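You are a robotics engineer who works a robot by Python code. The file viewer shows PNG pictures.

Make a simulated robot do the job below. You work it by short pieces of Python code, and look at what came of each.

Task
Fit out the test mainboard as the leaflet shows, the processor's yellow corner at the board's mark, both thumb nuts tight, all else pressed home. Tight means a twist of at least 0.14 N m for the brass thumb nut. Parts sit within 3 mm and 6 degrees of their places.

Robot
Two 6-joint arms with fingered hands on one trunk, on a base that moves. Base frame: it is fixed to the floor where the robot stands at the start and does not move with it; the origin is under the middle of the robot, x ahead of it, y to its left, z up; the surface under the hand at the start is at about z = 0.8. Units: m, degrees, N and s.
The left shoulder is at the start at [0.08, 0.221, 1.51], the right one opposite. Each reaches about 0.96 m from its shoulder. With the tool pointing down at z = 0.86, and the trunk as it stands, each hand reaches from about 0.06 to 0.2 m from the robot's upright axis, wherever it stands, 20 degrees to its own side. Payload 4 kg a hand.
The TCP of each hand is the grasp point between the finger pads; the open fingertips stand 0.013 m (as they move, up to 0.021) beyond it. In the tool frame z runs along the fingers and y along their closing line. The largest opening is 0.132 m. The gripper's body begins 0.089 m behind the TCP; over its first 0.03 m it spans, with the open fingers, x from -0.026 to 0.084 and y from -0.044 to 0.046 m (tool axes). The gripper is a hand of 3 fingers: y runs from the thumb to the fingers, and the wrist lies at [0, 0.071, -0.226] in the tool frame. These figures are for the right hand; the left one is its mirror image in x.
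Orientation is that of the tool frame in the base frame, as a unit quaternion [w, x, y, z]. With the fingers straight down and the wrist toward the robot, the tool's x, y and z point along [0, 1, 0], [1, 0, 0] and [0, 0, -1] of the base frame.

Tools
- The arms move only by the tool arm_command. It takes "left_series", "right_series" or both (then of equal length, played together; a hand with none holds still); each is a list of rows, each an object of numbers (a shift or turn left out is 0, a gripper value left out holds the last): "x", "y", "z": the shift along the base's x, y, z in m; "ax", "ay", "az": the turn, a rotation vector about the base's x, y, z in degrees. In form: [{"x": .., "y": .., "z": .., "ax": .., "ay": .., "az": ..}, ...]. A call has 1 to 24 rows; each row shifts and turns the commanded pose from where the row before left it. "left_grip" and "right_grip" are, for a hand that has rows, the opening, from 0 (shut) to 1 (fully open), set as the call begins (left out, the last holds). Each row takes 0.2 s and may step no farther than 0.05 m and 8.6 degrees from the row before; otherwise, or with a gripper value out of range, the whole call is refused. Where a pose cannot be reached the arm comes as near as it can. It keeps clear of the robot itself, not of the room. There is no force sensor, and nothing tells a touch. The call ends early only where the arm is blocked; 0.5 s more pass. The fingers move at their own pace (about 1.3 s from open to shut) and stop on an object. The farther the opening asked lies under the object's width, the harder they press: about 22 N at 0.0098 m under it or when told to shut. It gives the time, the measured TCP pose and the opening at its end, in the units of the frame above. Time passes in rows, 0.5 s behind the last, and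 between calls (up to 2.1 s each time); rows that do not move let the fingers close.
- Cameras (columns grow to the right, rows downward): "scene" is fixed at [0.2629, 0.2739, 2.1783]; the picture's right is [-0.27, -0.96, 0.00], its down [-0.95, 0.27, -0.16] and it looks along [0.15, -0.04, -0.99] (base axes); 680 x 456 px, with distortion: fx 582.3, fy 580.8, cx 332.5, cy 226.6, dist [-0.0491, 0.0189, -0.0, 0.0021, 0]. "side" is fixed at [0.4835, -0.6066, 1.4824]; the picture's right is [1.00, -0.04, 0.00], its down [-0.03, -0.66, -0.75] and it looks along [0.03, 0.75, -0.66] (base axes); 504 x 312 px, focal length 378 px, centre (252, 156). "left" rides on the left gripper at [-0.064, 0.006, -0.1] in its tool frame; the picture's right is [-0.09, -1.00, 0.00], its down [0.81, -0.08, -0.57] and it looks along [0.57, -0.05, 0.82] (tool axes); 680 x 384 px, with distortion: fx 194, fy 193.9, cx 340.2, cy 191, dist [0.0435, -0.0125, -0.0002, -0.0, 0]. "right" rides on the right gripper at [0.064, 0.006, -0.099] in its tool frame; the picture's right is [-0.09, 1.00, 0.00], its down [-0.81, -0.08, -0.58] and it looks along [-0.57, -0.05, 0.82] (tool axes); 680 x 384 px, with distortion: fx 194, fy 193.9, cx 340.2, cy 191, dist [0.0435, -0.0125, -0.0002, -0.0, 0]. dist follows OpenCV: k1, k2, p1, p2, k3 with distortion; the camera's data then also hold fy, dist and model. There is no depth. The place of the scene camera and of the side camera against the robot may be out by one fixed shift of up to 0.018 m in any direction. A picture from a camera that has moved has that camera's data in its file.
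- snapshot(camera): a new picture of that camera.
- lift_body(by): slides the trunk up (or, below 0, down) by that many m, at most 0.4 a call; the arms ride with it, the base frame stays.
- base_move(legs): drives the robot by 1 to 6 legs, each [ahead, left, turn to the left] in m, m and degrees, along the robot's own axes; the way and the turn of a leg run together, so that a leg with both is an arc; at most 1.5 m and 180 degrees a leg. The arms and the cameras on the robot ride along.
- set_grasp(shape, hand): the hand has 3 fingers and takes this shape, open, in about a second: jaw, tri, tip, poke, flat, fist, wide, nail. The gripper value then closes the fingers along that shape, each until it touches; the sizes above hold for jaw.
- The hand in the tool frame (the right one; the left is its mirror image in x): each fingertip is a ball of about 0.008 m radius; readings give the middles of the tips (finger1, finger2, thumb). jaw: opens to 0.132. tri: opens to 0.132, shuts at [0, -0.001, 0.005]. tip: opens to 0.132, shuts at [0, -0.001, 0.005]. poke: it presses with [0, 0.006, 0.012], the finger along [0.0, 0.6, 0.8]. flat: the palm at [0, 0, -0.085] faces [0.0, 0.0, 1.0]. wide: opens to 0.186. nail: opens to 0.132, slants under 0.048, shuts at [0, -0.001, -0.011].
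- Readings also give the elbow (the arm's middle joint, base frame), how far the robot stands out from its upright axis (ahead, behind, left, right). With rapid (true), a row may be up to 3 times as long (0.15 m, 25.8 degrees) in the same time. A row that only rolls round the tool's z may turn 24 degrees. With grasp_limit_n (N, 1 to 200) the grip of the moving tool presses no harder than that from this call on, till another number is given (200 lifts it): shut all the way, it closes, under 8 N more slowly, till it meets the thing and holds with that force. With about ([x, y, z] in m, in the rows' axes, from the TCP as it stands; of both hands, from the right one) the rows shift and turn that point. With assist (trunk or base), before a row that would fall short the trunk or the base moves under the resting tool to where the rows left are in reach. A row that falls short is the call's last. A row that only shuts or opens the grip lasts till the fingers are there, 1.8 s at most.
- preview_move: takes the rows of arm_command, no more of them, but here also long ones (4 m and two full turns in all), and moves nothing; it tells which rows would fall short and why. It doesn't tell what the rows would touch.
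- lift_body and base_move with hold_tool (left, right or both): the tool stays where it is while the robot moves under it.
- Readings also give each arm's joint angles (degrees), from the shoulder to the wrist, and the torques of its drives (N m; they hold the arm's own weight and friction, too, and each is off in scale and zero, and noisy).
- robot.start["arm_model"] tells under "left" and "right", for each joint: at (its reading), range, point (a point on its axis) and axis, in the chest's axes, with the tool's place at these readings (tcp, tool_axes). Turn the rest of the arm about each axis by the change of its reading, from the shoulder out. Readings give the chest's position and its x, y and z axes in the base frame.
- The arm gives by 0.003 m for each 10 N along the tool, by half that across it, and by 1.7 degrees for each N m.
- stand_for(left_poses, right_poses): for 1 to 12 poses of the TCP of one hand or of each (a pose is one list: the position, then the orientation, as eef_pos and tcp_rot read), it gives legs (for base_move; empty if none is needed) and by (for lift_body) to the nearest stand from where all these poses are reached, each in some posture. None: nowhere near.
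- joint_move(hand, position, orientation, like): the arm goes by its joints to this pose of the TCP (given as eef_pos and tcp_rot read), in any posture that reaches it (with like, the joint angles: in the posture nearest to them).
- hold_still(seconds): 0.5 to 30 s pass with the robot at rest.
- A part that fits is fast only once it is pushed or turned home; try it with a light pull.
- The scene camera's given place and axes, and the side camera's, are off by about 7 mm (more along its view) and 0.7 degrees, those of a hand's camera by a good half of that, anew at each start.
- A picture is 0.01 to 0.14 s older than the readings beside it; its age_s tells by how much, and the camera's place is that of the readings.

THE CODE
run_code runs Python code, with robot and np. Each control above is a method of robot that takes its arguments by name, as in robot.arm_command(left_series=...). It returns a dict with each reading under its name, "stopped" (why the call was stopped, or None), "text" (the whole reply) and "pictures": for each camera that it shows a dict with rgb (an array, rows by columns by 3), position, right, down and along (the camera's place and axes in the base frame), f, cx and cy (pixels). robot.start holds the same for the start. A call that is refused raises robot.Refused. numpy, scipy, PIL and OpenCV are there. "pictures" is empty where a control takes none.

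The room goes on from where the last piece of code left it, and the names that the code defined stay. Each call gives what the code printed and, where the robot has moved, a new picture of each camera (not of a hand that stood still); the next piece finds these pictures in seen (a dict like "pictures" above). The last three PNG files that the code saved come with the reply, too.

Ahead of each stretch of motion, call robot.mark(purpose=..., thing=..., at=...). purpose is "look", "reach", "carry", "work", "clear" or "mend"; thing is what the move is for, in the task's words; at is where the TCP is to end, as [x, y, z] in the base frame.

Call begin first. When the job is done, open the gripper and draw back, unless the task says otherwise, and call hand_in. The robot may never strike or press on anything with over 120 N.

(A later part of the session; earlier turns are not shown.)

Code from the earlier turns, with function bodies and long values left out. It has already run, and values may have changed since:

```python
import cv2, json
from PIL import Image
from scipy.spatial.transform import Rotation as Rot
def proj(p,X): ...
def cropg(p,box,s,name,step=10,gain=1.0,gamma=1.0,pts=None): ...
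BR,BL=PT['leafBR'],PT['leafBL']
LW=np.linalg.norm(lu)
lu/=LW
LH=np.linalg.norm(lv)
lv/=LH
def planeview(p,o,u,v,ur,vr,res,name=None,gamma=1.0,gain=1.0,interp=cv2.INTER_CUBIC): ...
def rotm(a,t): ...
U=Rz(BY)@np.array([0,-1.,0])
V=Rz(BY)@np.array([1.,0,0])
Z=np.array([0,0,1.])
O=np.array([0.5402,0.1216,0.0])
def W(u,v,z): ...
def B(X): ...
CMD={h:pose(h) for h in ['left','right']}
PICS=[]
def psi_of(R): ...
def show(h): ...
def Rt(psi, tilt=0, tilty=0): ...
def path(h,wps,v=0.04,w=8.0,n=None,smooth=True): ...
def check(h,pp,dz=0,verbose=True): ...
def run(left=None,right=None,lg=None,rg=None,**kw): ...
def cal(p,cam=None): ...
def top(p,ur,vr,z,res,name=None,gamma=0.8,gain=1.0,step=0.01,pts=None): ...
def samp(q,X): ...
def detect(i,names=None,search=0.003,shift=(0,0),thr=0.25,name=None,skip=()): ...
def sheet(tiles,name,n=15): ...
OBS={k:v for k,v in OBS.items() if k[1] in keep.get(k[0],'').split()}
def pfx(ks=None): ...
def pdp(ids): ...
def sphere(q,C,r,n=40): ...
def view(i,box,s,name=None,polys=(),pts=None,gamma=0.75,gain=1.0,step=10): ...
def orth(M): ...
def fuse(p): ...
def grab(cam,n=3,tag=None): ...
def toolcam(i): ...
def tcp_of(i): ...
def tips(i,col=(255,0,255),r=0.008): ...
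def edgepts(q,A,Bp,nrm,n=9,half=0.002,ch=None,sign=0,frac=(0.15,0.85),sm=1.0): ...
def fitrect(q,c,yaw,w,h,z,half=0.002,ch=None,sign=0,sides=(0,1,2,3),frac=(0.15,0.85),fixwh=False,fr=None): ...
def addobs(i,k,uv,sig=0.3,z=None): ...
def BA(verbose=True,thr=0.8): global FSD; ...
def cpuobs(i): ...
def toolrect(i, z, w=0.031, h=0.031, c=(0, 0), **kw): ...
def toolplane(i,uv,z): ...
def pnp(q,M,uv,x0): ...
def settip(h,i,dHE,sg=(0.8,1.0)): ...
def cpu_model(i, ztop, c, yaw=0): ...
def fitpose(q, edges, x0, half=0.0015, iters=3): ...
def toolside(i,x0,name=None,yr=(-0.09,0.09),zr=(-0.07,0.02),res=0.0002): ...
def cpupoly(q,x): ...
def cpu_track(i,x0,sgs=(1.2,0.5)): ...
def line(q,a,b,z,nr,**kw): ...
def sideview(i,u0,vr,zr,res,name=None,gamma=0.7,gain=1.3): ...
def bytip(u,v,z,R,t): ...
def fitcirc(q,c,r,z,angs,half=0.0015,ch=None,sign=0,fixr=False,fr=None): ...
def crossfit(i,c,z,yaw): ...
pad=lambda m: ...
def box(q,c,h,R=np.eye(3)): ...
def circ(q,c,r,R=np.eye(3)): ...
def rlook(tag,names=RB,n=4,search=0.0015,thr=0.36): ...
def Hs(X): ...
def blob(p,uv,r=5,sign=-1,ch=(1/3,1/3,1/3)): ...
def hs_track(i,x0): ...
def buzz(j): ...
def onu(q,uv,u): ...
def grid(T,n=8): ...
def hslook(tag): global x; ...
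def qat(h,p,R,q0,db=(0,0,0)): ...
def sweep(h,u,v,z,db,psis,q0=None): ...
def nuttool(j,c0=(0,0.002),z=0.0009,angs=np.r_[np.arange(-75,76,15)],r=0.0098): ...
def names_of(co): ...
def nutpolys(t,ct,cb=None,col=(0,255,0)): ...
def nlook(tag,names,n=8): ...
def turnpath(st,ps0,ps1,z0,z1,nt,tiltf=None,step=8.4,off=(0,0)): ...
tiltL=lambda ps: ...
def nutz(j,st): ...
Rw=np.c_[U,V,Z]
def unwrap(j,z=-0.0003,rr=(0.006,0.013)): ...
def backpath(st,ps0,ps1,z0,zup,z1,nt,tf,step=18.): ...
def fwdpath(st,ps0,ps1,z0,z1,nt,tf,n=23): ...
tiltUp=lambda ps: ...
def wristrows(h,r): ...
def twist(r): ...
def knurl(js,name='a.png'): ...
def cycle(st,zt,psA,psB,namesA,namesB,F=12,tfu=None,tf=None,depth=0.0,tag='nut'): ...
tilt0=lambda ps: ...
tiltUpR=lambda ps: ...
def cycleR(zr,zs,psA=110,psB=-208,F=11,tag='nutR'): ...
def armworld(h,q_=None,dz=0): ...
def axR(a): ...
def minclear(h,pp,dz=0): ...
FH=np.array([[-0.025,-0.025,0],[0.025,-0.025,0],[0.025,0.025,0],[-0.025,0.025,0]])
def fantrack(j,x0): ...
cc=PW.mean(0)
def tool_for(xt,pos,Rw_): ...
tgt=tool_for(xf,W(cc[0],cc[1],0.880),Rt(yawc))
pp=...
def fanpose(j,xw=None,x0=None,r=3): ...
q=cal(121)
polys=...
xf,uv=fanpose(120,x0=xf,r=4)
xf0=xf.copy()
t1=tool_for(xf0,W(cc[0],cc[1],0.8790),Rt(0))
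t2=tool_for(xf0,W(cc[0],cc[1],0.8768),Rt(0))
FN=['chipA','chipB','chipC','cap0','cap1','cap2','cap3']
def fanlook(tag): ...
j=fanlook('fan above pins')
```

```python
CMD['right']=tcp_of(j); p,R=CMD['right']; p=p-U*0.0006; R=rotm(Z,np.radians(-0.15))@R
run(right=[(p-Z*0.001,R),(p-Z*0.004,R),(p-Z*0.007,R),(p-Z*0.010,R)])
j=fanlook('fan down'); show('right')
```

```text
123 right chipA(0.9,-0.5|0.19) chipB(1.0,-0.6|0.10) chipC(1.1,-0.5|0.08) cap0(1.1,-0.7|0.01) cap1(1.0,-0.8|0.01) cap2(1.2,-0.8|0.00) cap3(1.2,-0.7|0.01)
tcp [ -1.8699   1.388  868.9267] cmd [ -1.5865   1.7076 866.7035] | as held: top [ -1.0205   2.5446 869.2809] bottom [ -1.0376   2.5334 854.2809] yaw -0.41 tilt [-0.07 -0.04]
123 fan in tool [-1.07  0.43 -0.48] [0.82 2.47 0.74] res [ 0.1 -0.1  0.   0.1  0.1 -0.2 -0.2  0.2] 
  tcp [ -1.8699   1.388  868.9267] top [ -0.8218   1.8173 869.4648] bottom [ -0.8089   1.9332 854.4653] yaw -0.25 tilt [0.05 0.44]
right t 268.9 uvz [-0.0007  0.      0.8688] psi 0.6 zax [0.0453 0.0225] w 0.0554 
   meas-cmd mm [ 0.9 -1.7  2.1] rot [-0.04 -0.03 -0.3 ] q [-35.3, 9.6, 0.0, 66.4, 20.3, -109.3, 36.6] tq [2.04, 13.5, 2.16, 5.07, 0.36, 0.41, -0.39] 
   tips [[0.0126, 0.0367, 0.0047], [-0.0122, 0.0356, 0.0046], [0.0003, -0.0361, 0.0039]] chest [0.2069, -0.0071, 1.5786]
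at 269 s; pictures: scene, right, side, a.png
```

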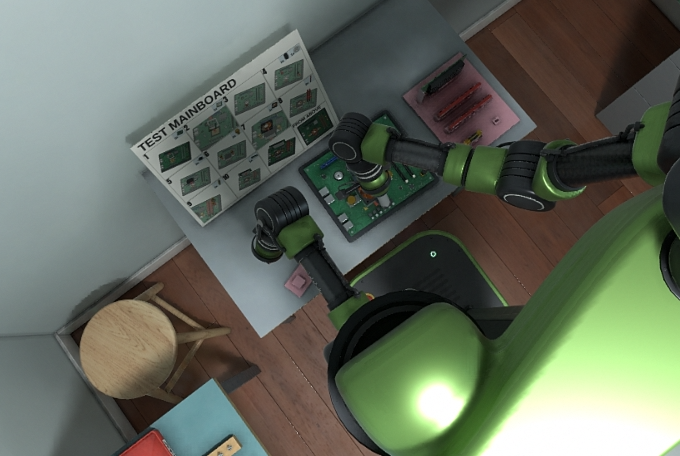

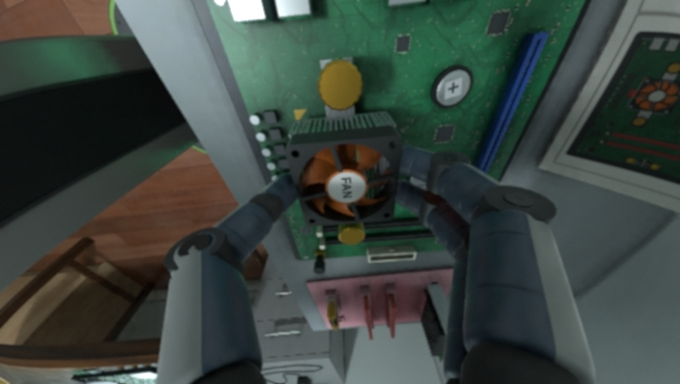

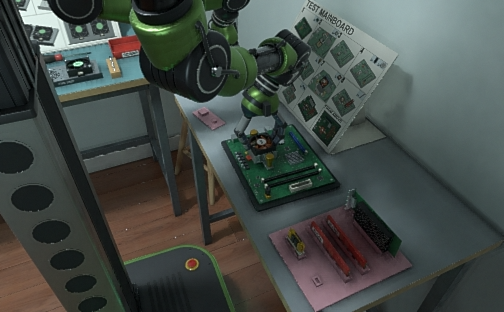

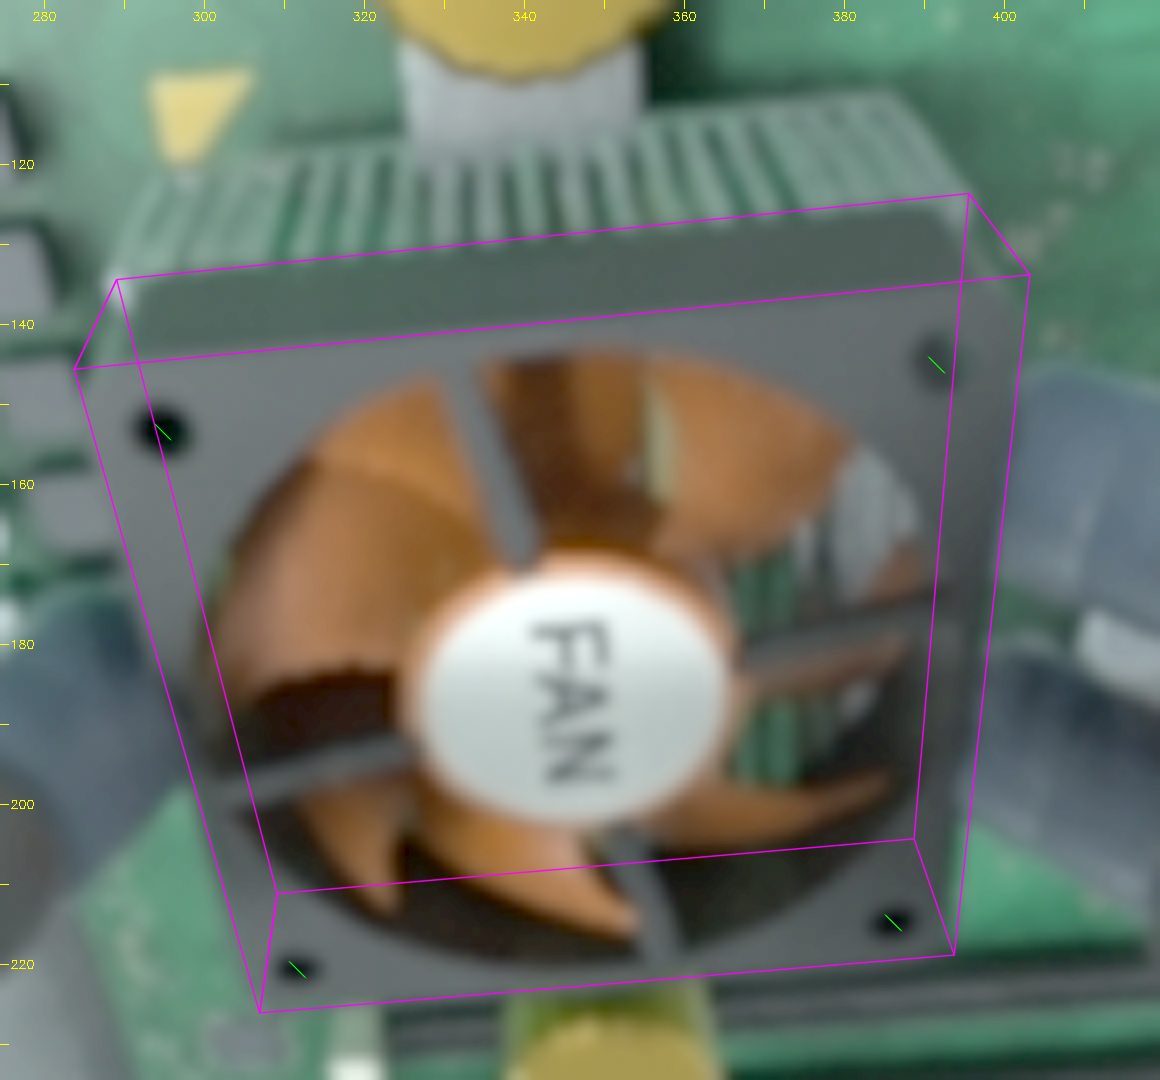

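```python
p,R=CMD['right']
robot.mark(purpose='work',thing='fan',at=[float(x) for x in p])
run(right=[(p,R),(p-Z*0.0035,R),(p-Z*0.007,R)],rg=0,grasp_limit_n=20)
j=fanlook('fan pressed'); show('right')
```

```text
124 right chipA(0.7,-0.1|0.15) chipB(0.7,-0.2|0.09) chipC(0.6,-0.1|0.13) cap0(0.6,0.1|0.02) cap1(0.6,0.1|0.01) cap2(0.6,0.1|0.01) cap3(0.5,0.1|0.01)
tcp [ -2.0046   1.6276 867.371 ] cmd [ -1.5865   1.7076 859.7035] | as held: top [ -1.1548   2.7842 867.7242] bottom [ -1.1699   2.7578 852.7242] yaw -0.43 tilt [-0.06 -0.1 ]
124 fan in tool [-1.13  0.32 -2.15] [0.73 2.35 0.68] res [ 0.1 -0.1  0.   0.2  0.1 -0.2 -0.2  0.2] 
  tcp [ -2.0046   1.6276 867.371 ] top [ -0.9761   1.9071 869.574 ] bottom [ -0.9311   2.03   854.5746] yaw -0.20 tilt [0.17 0.47]
right t 269.9 uvz [-0.0011  0.0017  0.867 ] psi 0.5 zax [0.0437 0.0213] w 0.0545 
   meas-cmd mm [ 0.5 -0.   7.3] rot [ 0.02  0.06 -0.4 ] q [-35.2, 10.0, 0.0, 65.6, 20.3, -108.9, 36.4] tq [0.46, 7.83, 1.82, 1.3, 0.09, 2.32, -0.68] 
   tips [[0.0119, 0.0355, 0.0035], [-0.0125, 0.0349, 0.0053], [0.0, -0.0353, 0.0039]] chest [0.2051, -0.0086, 1.5773]
at 270 s; pictures: scene, side, a.png
```

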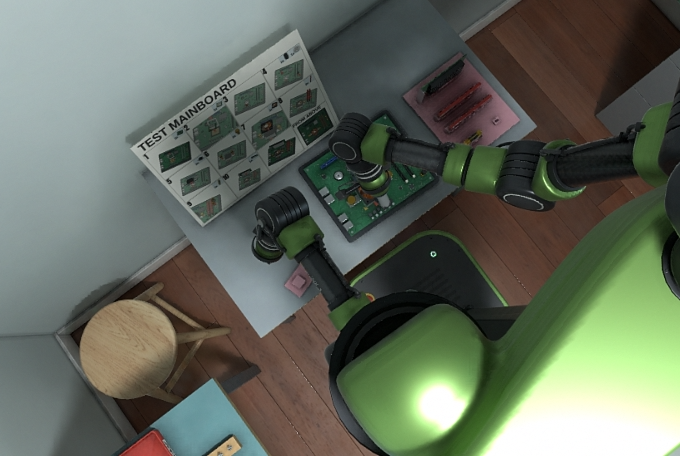

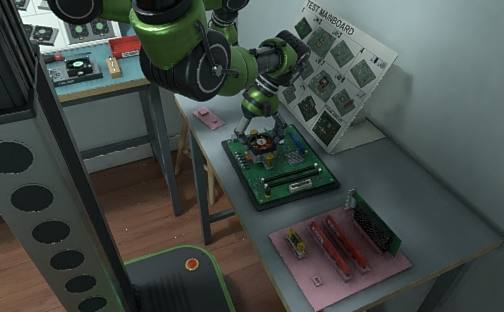

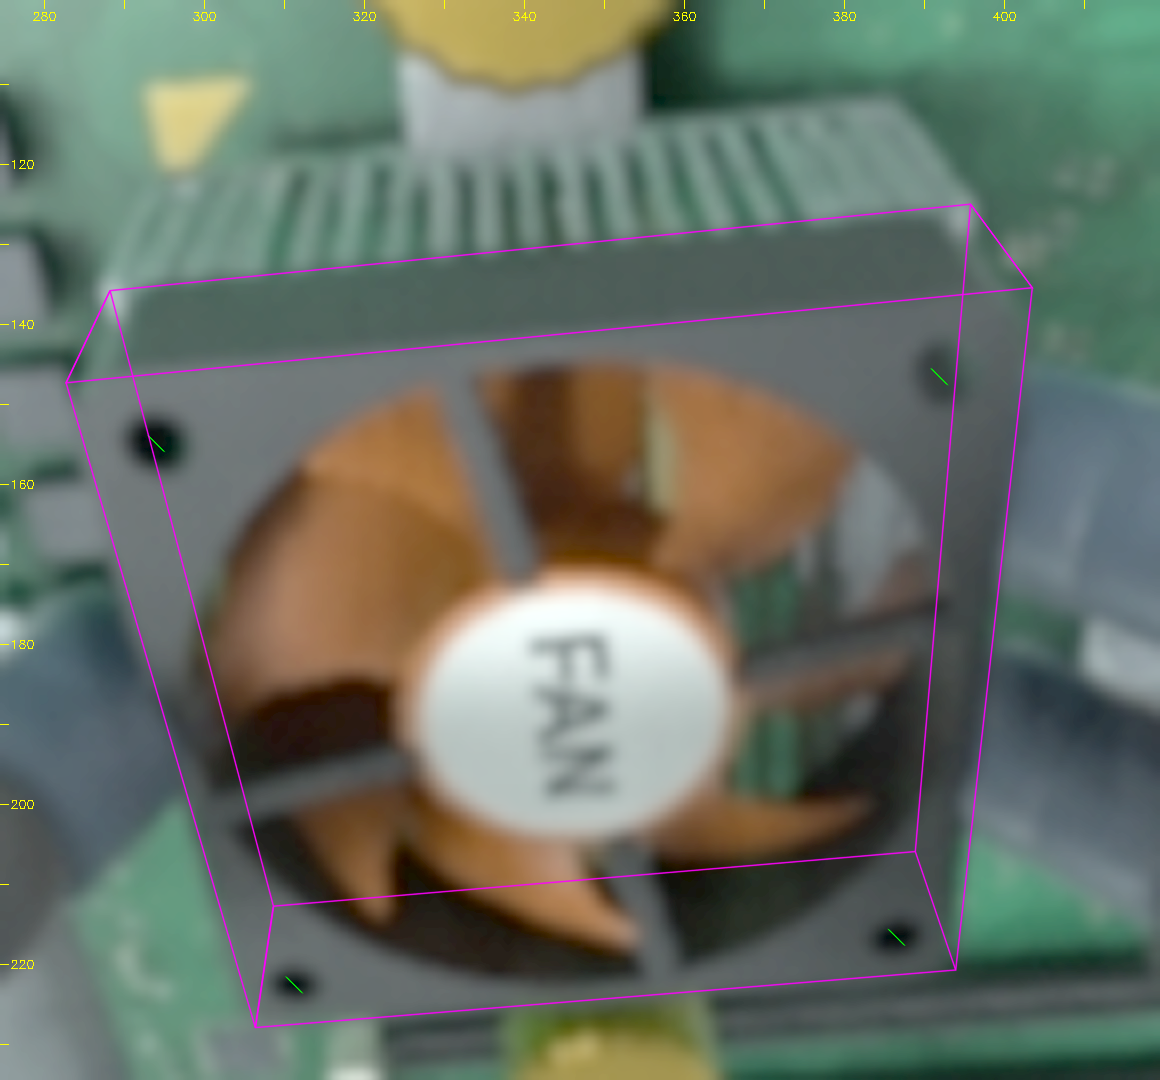

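```python
p,R=CMD['right']
run(right=[(p+Z*0.005,R),(p+Z*0.009,R),(p+Z*0.0118,R)],rg=0,grasp_limit_n=6)
j=fanlook('fan pull'); show('right')
```

```text
125 right chipA(0.2,-0.7|0.15) chipB(0.2,-0.6|0.14) chipC(0.0,-0.8|0.08) cap0(-0.1,-0.2|0.01) cap1(-0.3,-0.3|0.02) cap2(-0.2,-0.3|0.01) cap3(-0.2,-0.5|0.01)
tcp [ -1.9832   1.391  869.8095] cmd [ -1.5865   1.7076 871.5035] | as held: top [ -1.1346   2.5475 870.1659] bottom [ -1.1222   2.5429 855.1659] yaw -0.40 tilt [ 0.05 -0.02]
125 fan in tool [-0.97  0.51  0.28] [0.8  2.45 0.74] res [ 0.1 -0.1  0.   0.2  0.1 -0.3 -0.2  0.2] 
  tcp [ -1.9832   1.391  869.8095] top [ -1.0014   1.9103 869.5833] bottom [ -0.9552   2.0375 854.5839] yaw -0.23 tilt [0.18 0.49]
right t 271.1 uvz [-0.0025  0.0002  0.8691] psi 0.4 zax [0.0482 0.022 ] w 0.0557 
   meas-cmd mm [-0.9 -1.5 -2.4] rot [-0.2  -0.07 -0.47] q [-35.3, 9.3, 0.0, 67.1, 20.4, -109.6, 36.8] tq [1.36, 16.87, 2.12, 8.08, 0.77, -0.98, -0.24] 
   tips [[0.0119, 0.0366, 0.006], [-0.0124, 0.0358, 0.0045], [0.0004, -0.0356, 0.0039]] chest [0.2078, -0.0079, 1.5779]
at 271 s; pictures: scene, side, a.png
```

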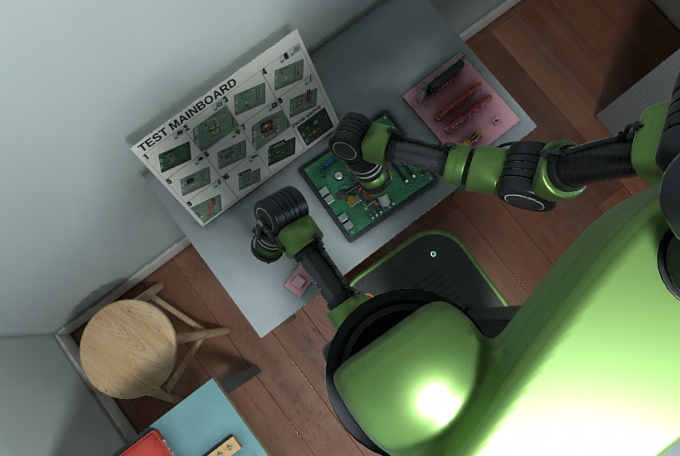

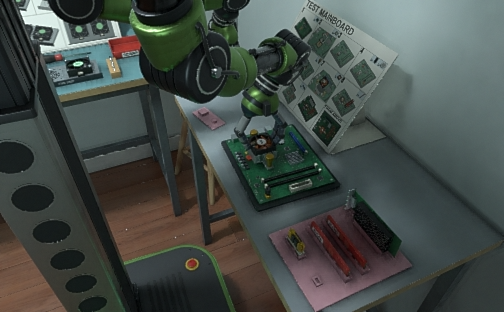

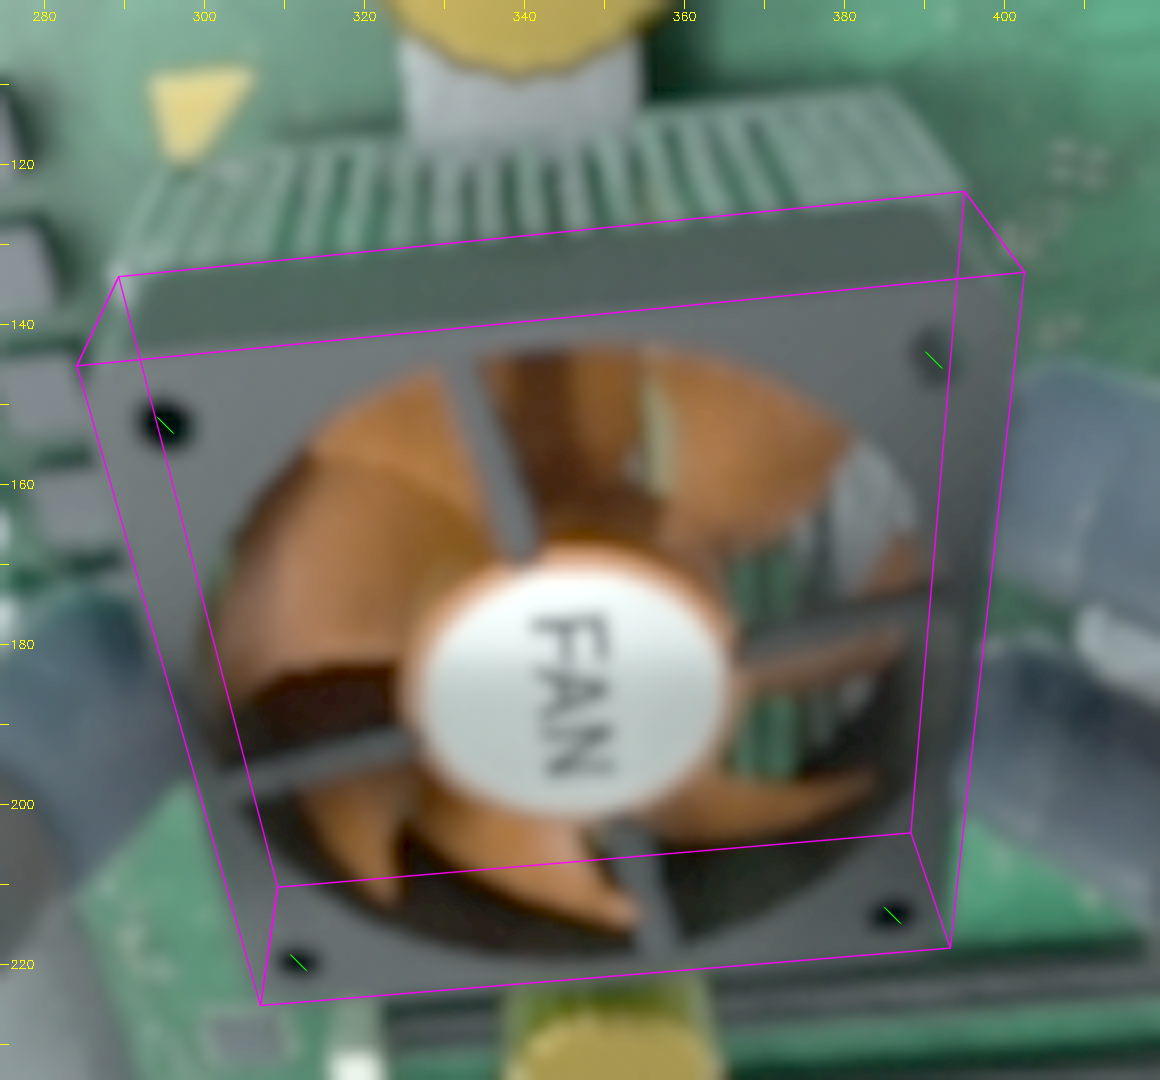

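```python
for i in (47,48): Image.fromarray(cropg(PICS[i],[340,20,620,300],4,None,step=50,gamma=0.7,gain=1.2)).save('p%d.png'%i)
a=top(47,(0.23,0.42),(-0.06,0.16),0.835,0.00025,None,gamma=0.7,gain=1.2); b=top(59,(0.23,0.42),(-0.06,0.16),0.835,0.00025,None,gamma=0.7,gain=1.2)
Image.fromarray(np.hstack([a,b])).save('a.png')
print([(i,np.round(B(cal(i)['position'])*1e3).tolist()) for i in (1,3,5,8,47,48,49,59)])
```

```text
[(1, [123.0, 93.0, 1136.0]), (3, [123.0, 93.0, 1206.0]), (5, [218.0, -149.0, 1083.0]), (8, [218.0, -150.0, 1083.0]), (47, [270.0, -66.0, 991.0]), (48, [297.0, -32.0, 944.0]), (49, [297.0, -34.0, 928.0]), (59, [67.0, -23.0, 961.0])]
at 271 s; pictures: p47.png, p48.png, a.png
```

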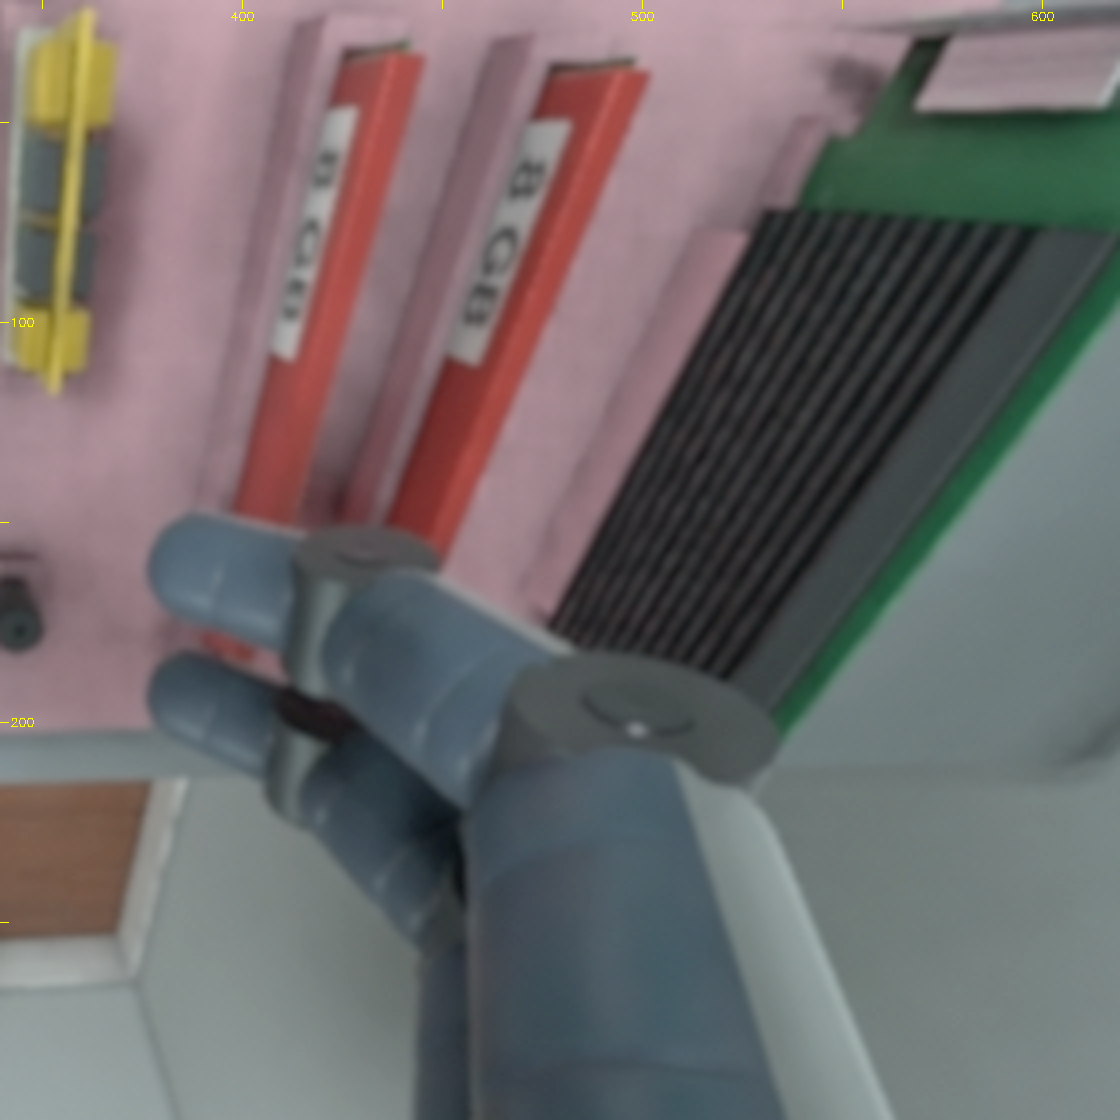

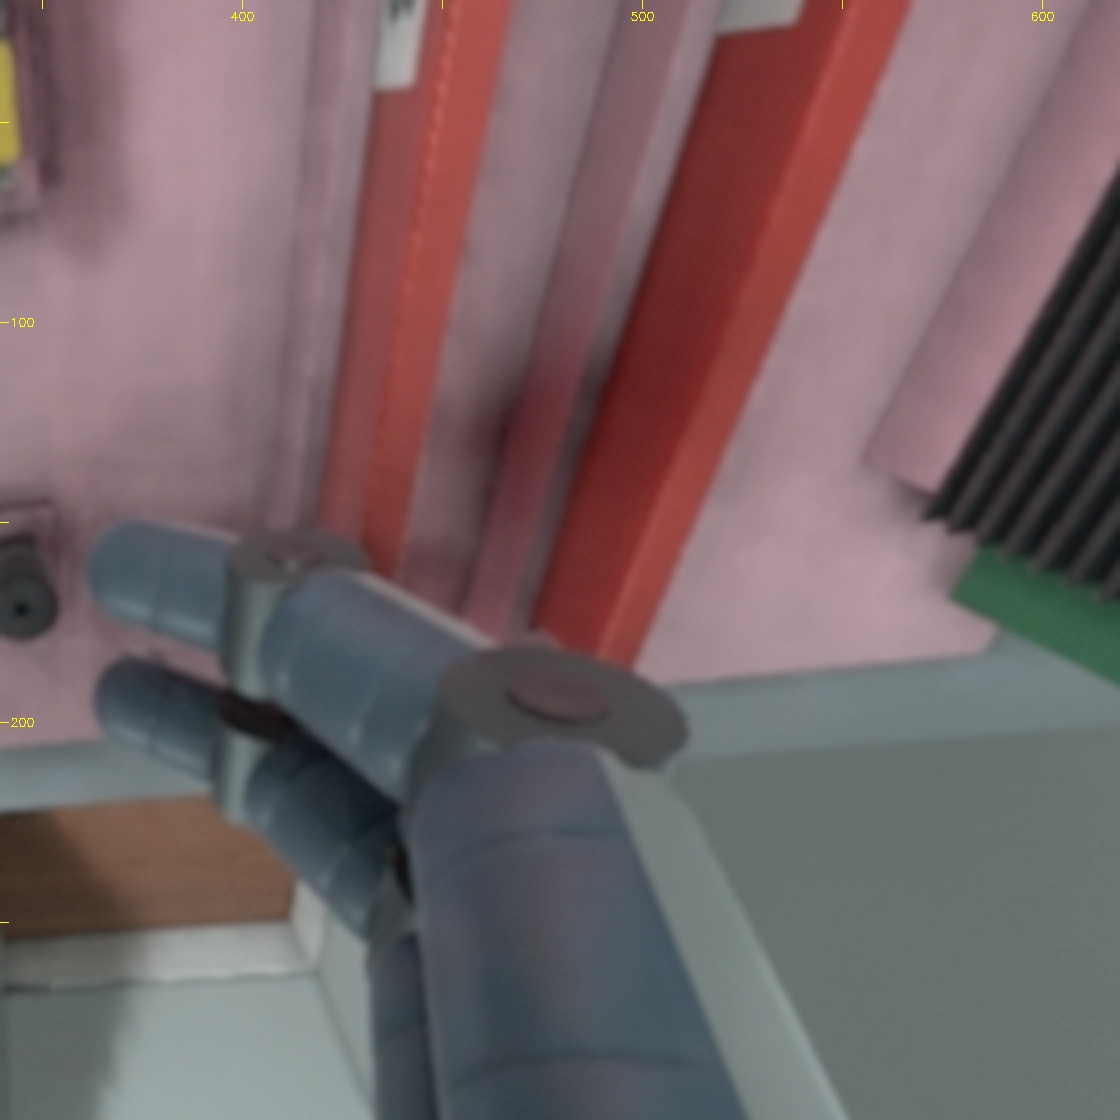

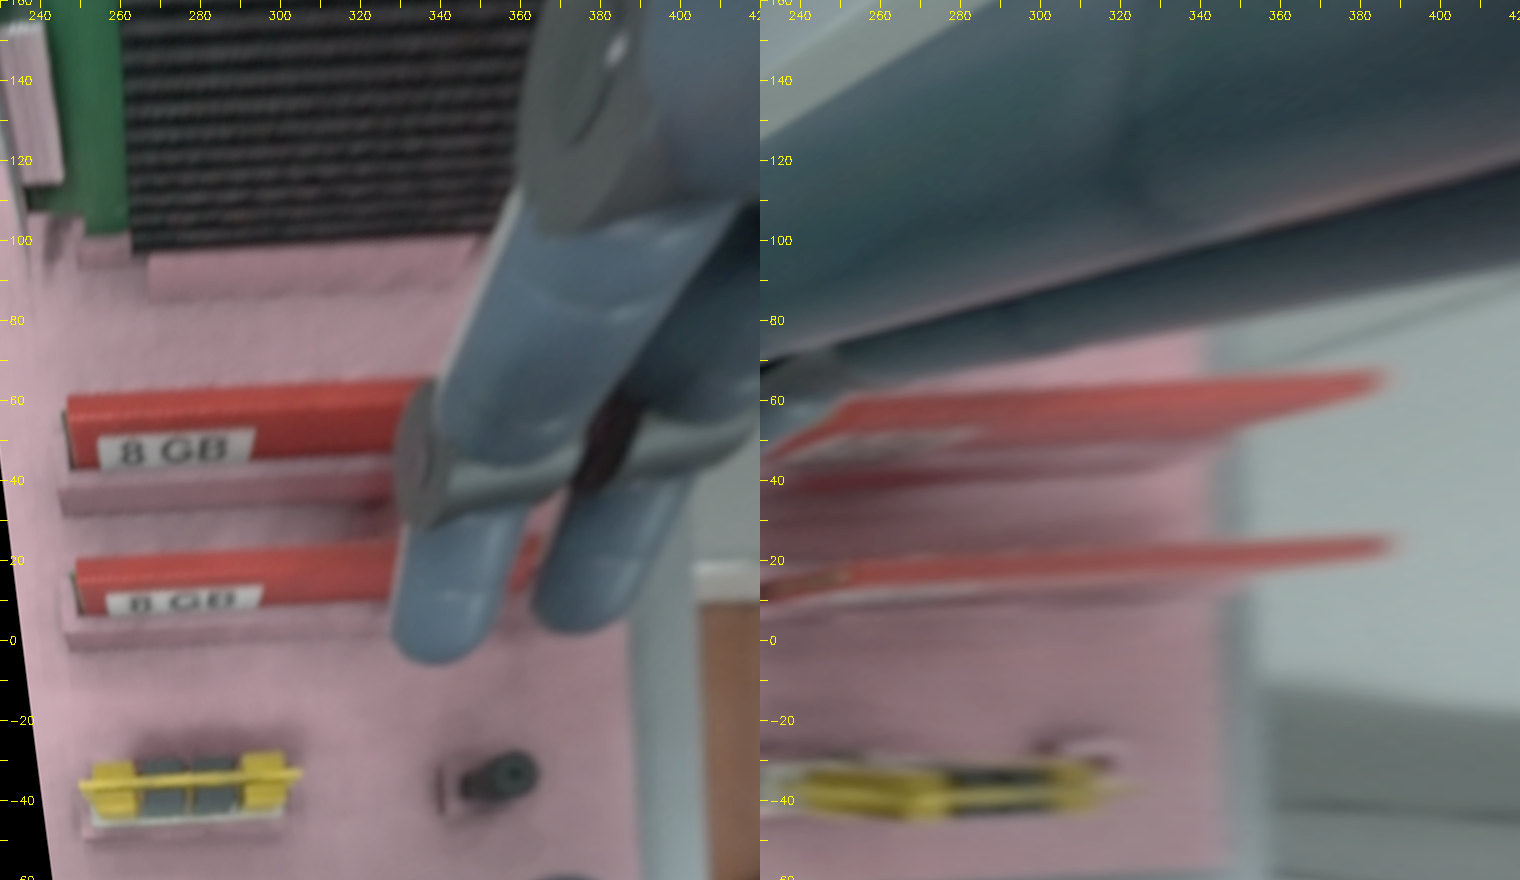

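```python
def bestpanel(a,b,k=3):
    out=[]
    for i,p in enumerate(PICS):
        if p['cam'] not in('left','right'): continue
        q=cal(i); X=BL+lu*LW*a+lv*LH*b; uv=proj(q,X); uv2=proj(q,X+lv*0.01); uv3=proj(q,X+lu*0.01)
        if 25<uv[0]<655 and 15<uv[1]<370:
            I=PICS[i]['rgb'][int(uv[1])-6:int(uv[1])+7,int(uv[0])-6:int(uv[0])+7].reshape(-1,3).astype(float).mean(0)
            if I[2]>I[1]*0.98: continue
            d1,d2=uv2-uv,uv3-uv; out.append((round(float(np.linalg.svd(np.array([d1,d2]))[1].min())/10,2),i))
    return sorted(out)[::-1][:k]
ims=[]
for (a,b) in ((0.13,0.15),(0.37,0.15),(0.61,0.15),(0.86,0.45)):
    bs=bestpanel(a,b,6); print(bs)
    ims.append(np.hstack([planeview(cal(i),BL+lu*LW*a+lv*LH*b,lu,lv,(-0.05,0.05),(-0.042,0.042),0.00022,None,0.7,1.5)[:380,:450] for s,i in bs[::2]]))
Image.fromarray(np.vstack(ims[:2])).save('a.png'); Image.fromarray(np.vstack(ims[2:])).save('b.png')
```

```text
[(1.08, 7), (1.07, 6), (1.01, 53), (0.84, 43), (0.84, 41), (0.78, 46)]
[(1.16, 53), (1.12, 44), (1.02, 42), (0.99, 41), (0.98, 43), (0.89, 46)]
[(1.3, 89), (1.22, 53), (1.19, 44), (1.13, 42), (1.09, 41), (1.08, 43)]
[(1.14, 46), (0.83, 4), (0.76, 8), (0.76, 5), (0.74, 0), (0.73, 116)]
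at 271 s; pictures: a.png, b.png
```

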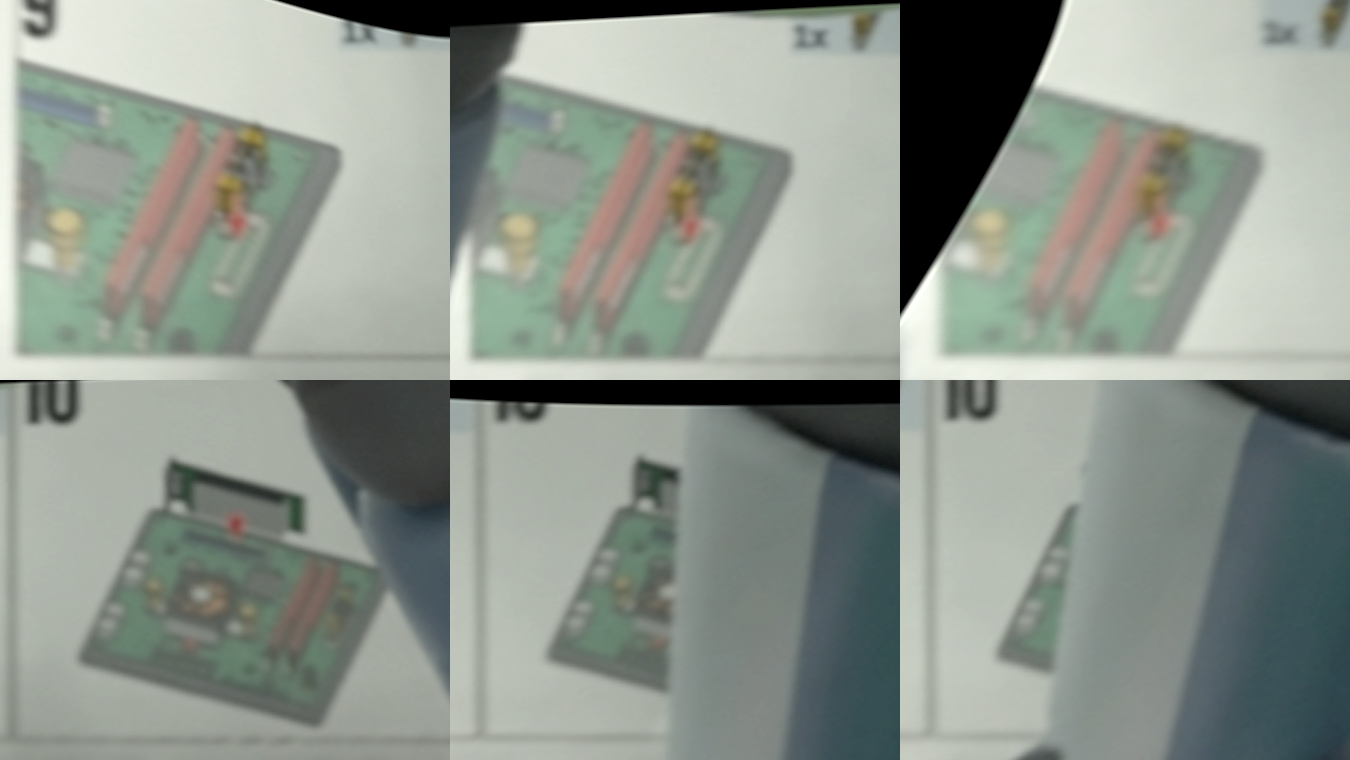

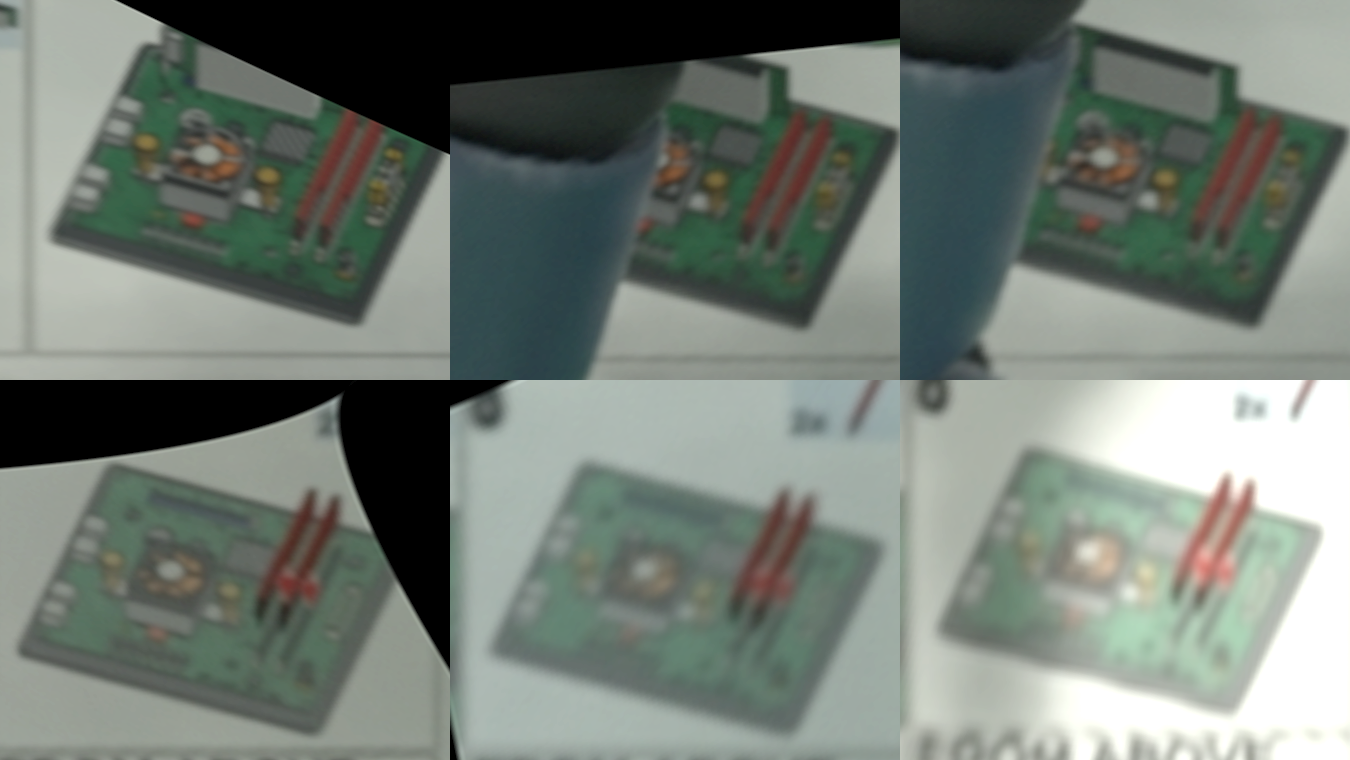

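```python
ims=[top(i,(0.072,0.122),(-0.042,0.125),0.8235,0.00016,None,gamma=0.55,gain=1.6,step=0.01) for i in (111,55,59,96)]
Image.fromarray(np.hstack(ims)).save('a.png')
print([(i,np.round(B(cal(i)['position'])*1e3).tolist()) for i in (111,55,59,96,112,115,102)])
def prof(i,z,vr,ur=(0.076,0.118)):
    us=np.arange(ur[0],ur[1],0.0001); vs=np.linspace(*vr,30); X=O+us[:,None,None]*U+vs[None,:,None]*V+Z*z
    I,ok=samp(cal(i),X); return us,I.mean(1)
im=np.full((900,1300,3),255,np.uint8)
for k,(i,vr) in enumerate([(111,(-0.015,0.01)),(111,(0.07,0.095)),(55,(-0.015,0.01)),(55,(0.07,0.095)),(96,(0.06,0.09))]):
    us,I=prof(i,0.8235,vr)
    for c_,col in ((0,(255,0,0)),(1,(0,160,0))):
        cv2.polylines(im,[np.c_[(us-0.076)*30000,170*(k+1)-I[:,c_]*2.2].astype(np.int32)],False,col,1,cv2.LINE_AA)
    cv2.putText(im,'%d %s'%(i,vr),(5,170*k+30),0,0.5,(0,0,0),1)
for u in range(76,119,2):
    cv2.line(im,((u-76)*30,0),((u-76)*30,880),(210,210,210),1); cv2.putText(im,str(u),((u-76)*30-10,895),0,0.4,(0,0,0),1)
Image.fromarray(im).save('b.png')
```

```text
[(111, [113.0, 7.0, 958.0]), (55, [67.0, -37.0, 944.0]), (59, [67.0, -23.0, 961.0]), (96, [11.0, 51.0, 971.0]), (112, [95.0, -40.0, 957.0]), (115, [176.0, 312.0, 1020.0]), (102, [-9.0, 18.0, 962.0])]
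at 271 s; pictures: a.png, b.png
```

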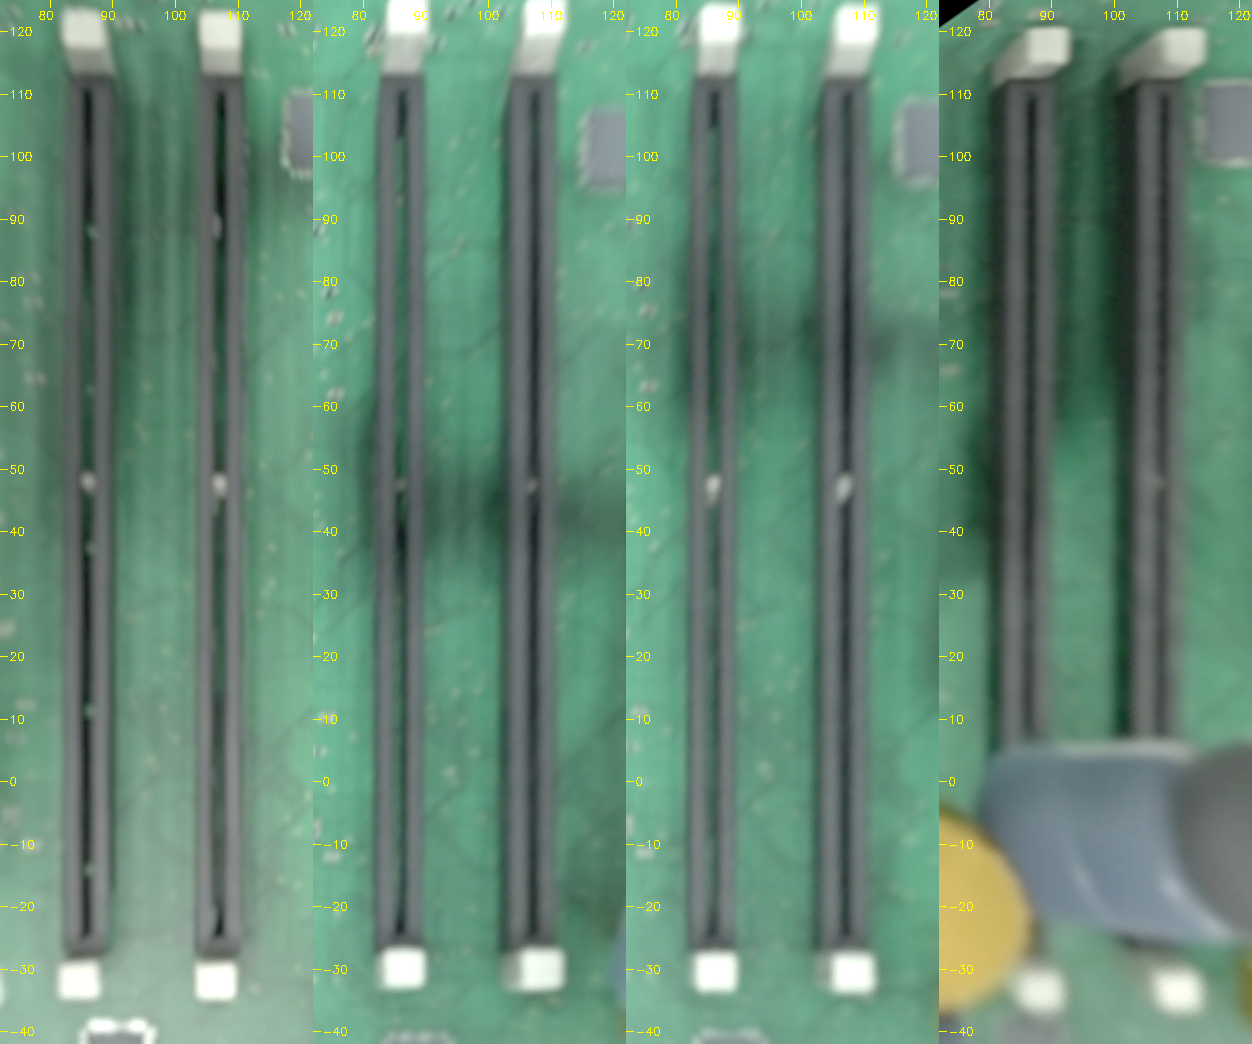

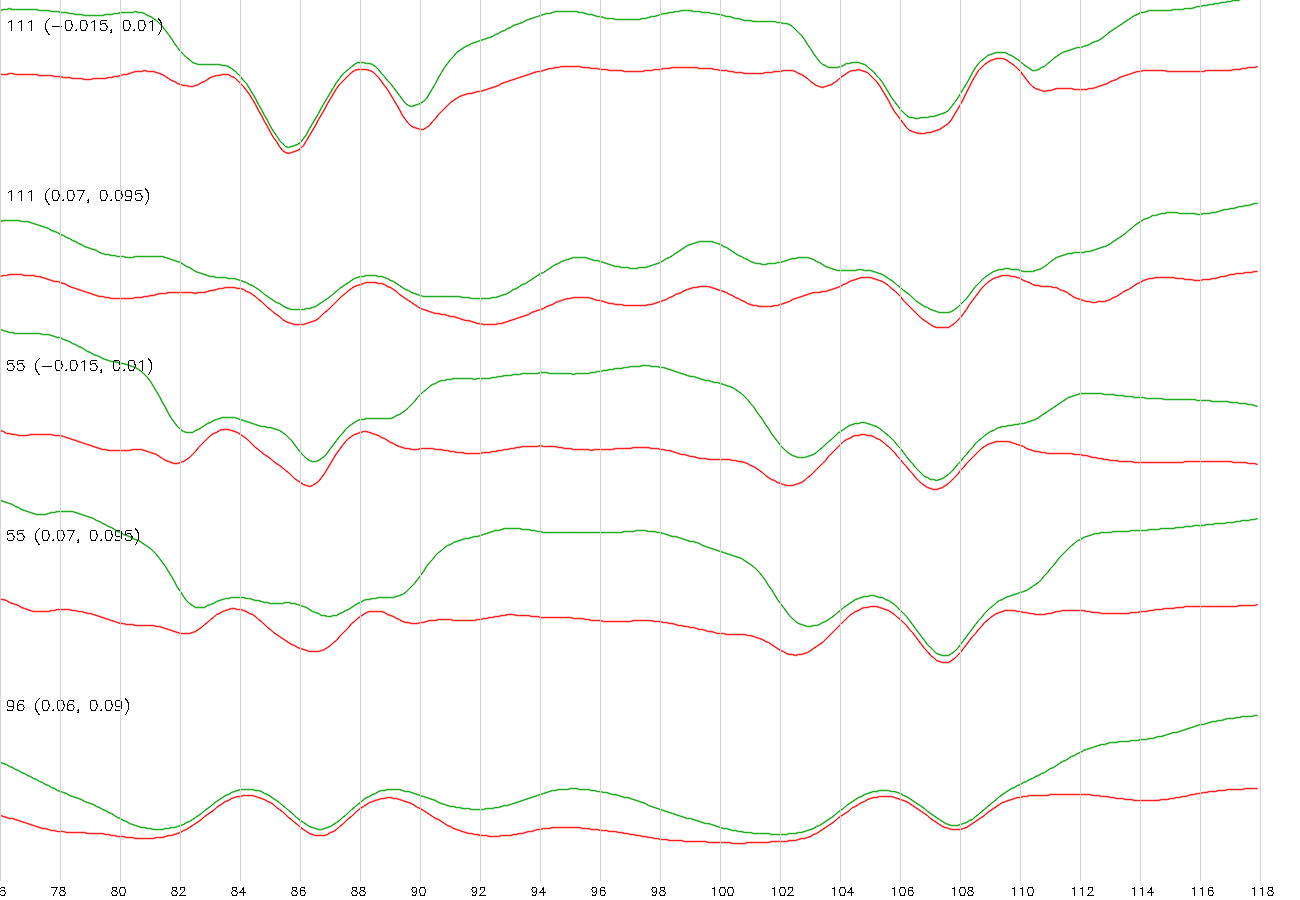

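```python
SLOT1=(0.0860,0.0425); SLOT2=(0.10705,0.0425)
CMD['right']=(tcp_of(125)[0]+Z*0.0015,CMD['right'][1])
p,R=CMD['right']; old=CMD['right']
pp=[(p-Z*0.001,R)]; CMD['right']=pp[-1]
pp+=path('right',[(p+Z*0.022,Rt(0.5,5,-2))],v=0.012,smooth=False); CMD['right']=pp[-1]
pp+=path('right',[(W(0.05,0.003,0.897),Rt(1,11))],v=0.03,smooth=False); CMD['right']=old
assert check('right',pp)
tgt=W(0.2935,0.0185,0.858)
robot.mark(purpose='reach',thing='memory stick',at=[float(x) for x in tgt])
run(right=pp,rg=0.52)
pp=path('right',[(W(0.22,0.012,0.888),Rt(2,11)),(W(0.283,0.017,0.872),Rt(2.8,6)),(tgt,Rt(2.8,4))],v=[0.042,0.04,0.02])
assert check('right',pp)
run(right=pp,rg=0.16); show('right')
j=grab('right',n=10,tag='ramA hover'); Image.fromarray(PICS[j]['rgb']).resize((1360,768),Image.LANCZOS).save('a.png')
top(j,(0.23,0.40),(-0.0,0.075),0.8365,0.00013,'b.png',gamma=0.7,gain=1.2)
```

```text
right n 5 ok min [ -36.   -3.   67.   15. -112.   31.] max [ -30.    9.   87.   20. -110.   39.] end [ -30.   -3.   87.   15. -110.   31.] e 0.0000
right n 8 ok min [ -28.   -8.   78.   -8. -113.  -13.] max [  10.   -1.   92.   13. -111.   28.] end [  10.   -1.   78.   -8. -112.  -13.] e 0.0000
right t 275.5 uvz [0.2942 0.0191 0.8577] psi 2.4 zax [-0.0076  0.064 ] w 0.0214 
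   meas-cmd mm [ 0.7  0.6 -0.3] rot [ 0.14  0.39 -0.34] q [9.8, -0.6, 0.0, 77.4, -7.6, -112.2, -13.1] tq [1.22, 10.67, 2.74, 6.59, -0.01, -0.75, -0.19] 
   tips [[0.0127, 0.0181, 0.0052], [-0.0123, 0.0181, 0.0051], [-0.0005, -0.0193, 0.0034]] chest [0.2064, -0.0075, 1.5794]
at 275 s; pictures: scene, right, side, a.png, b.png
```

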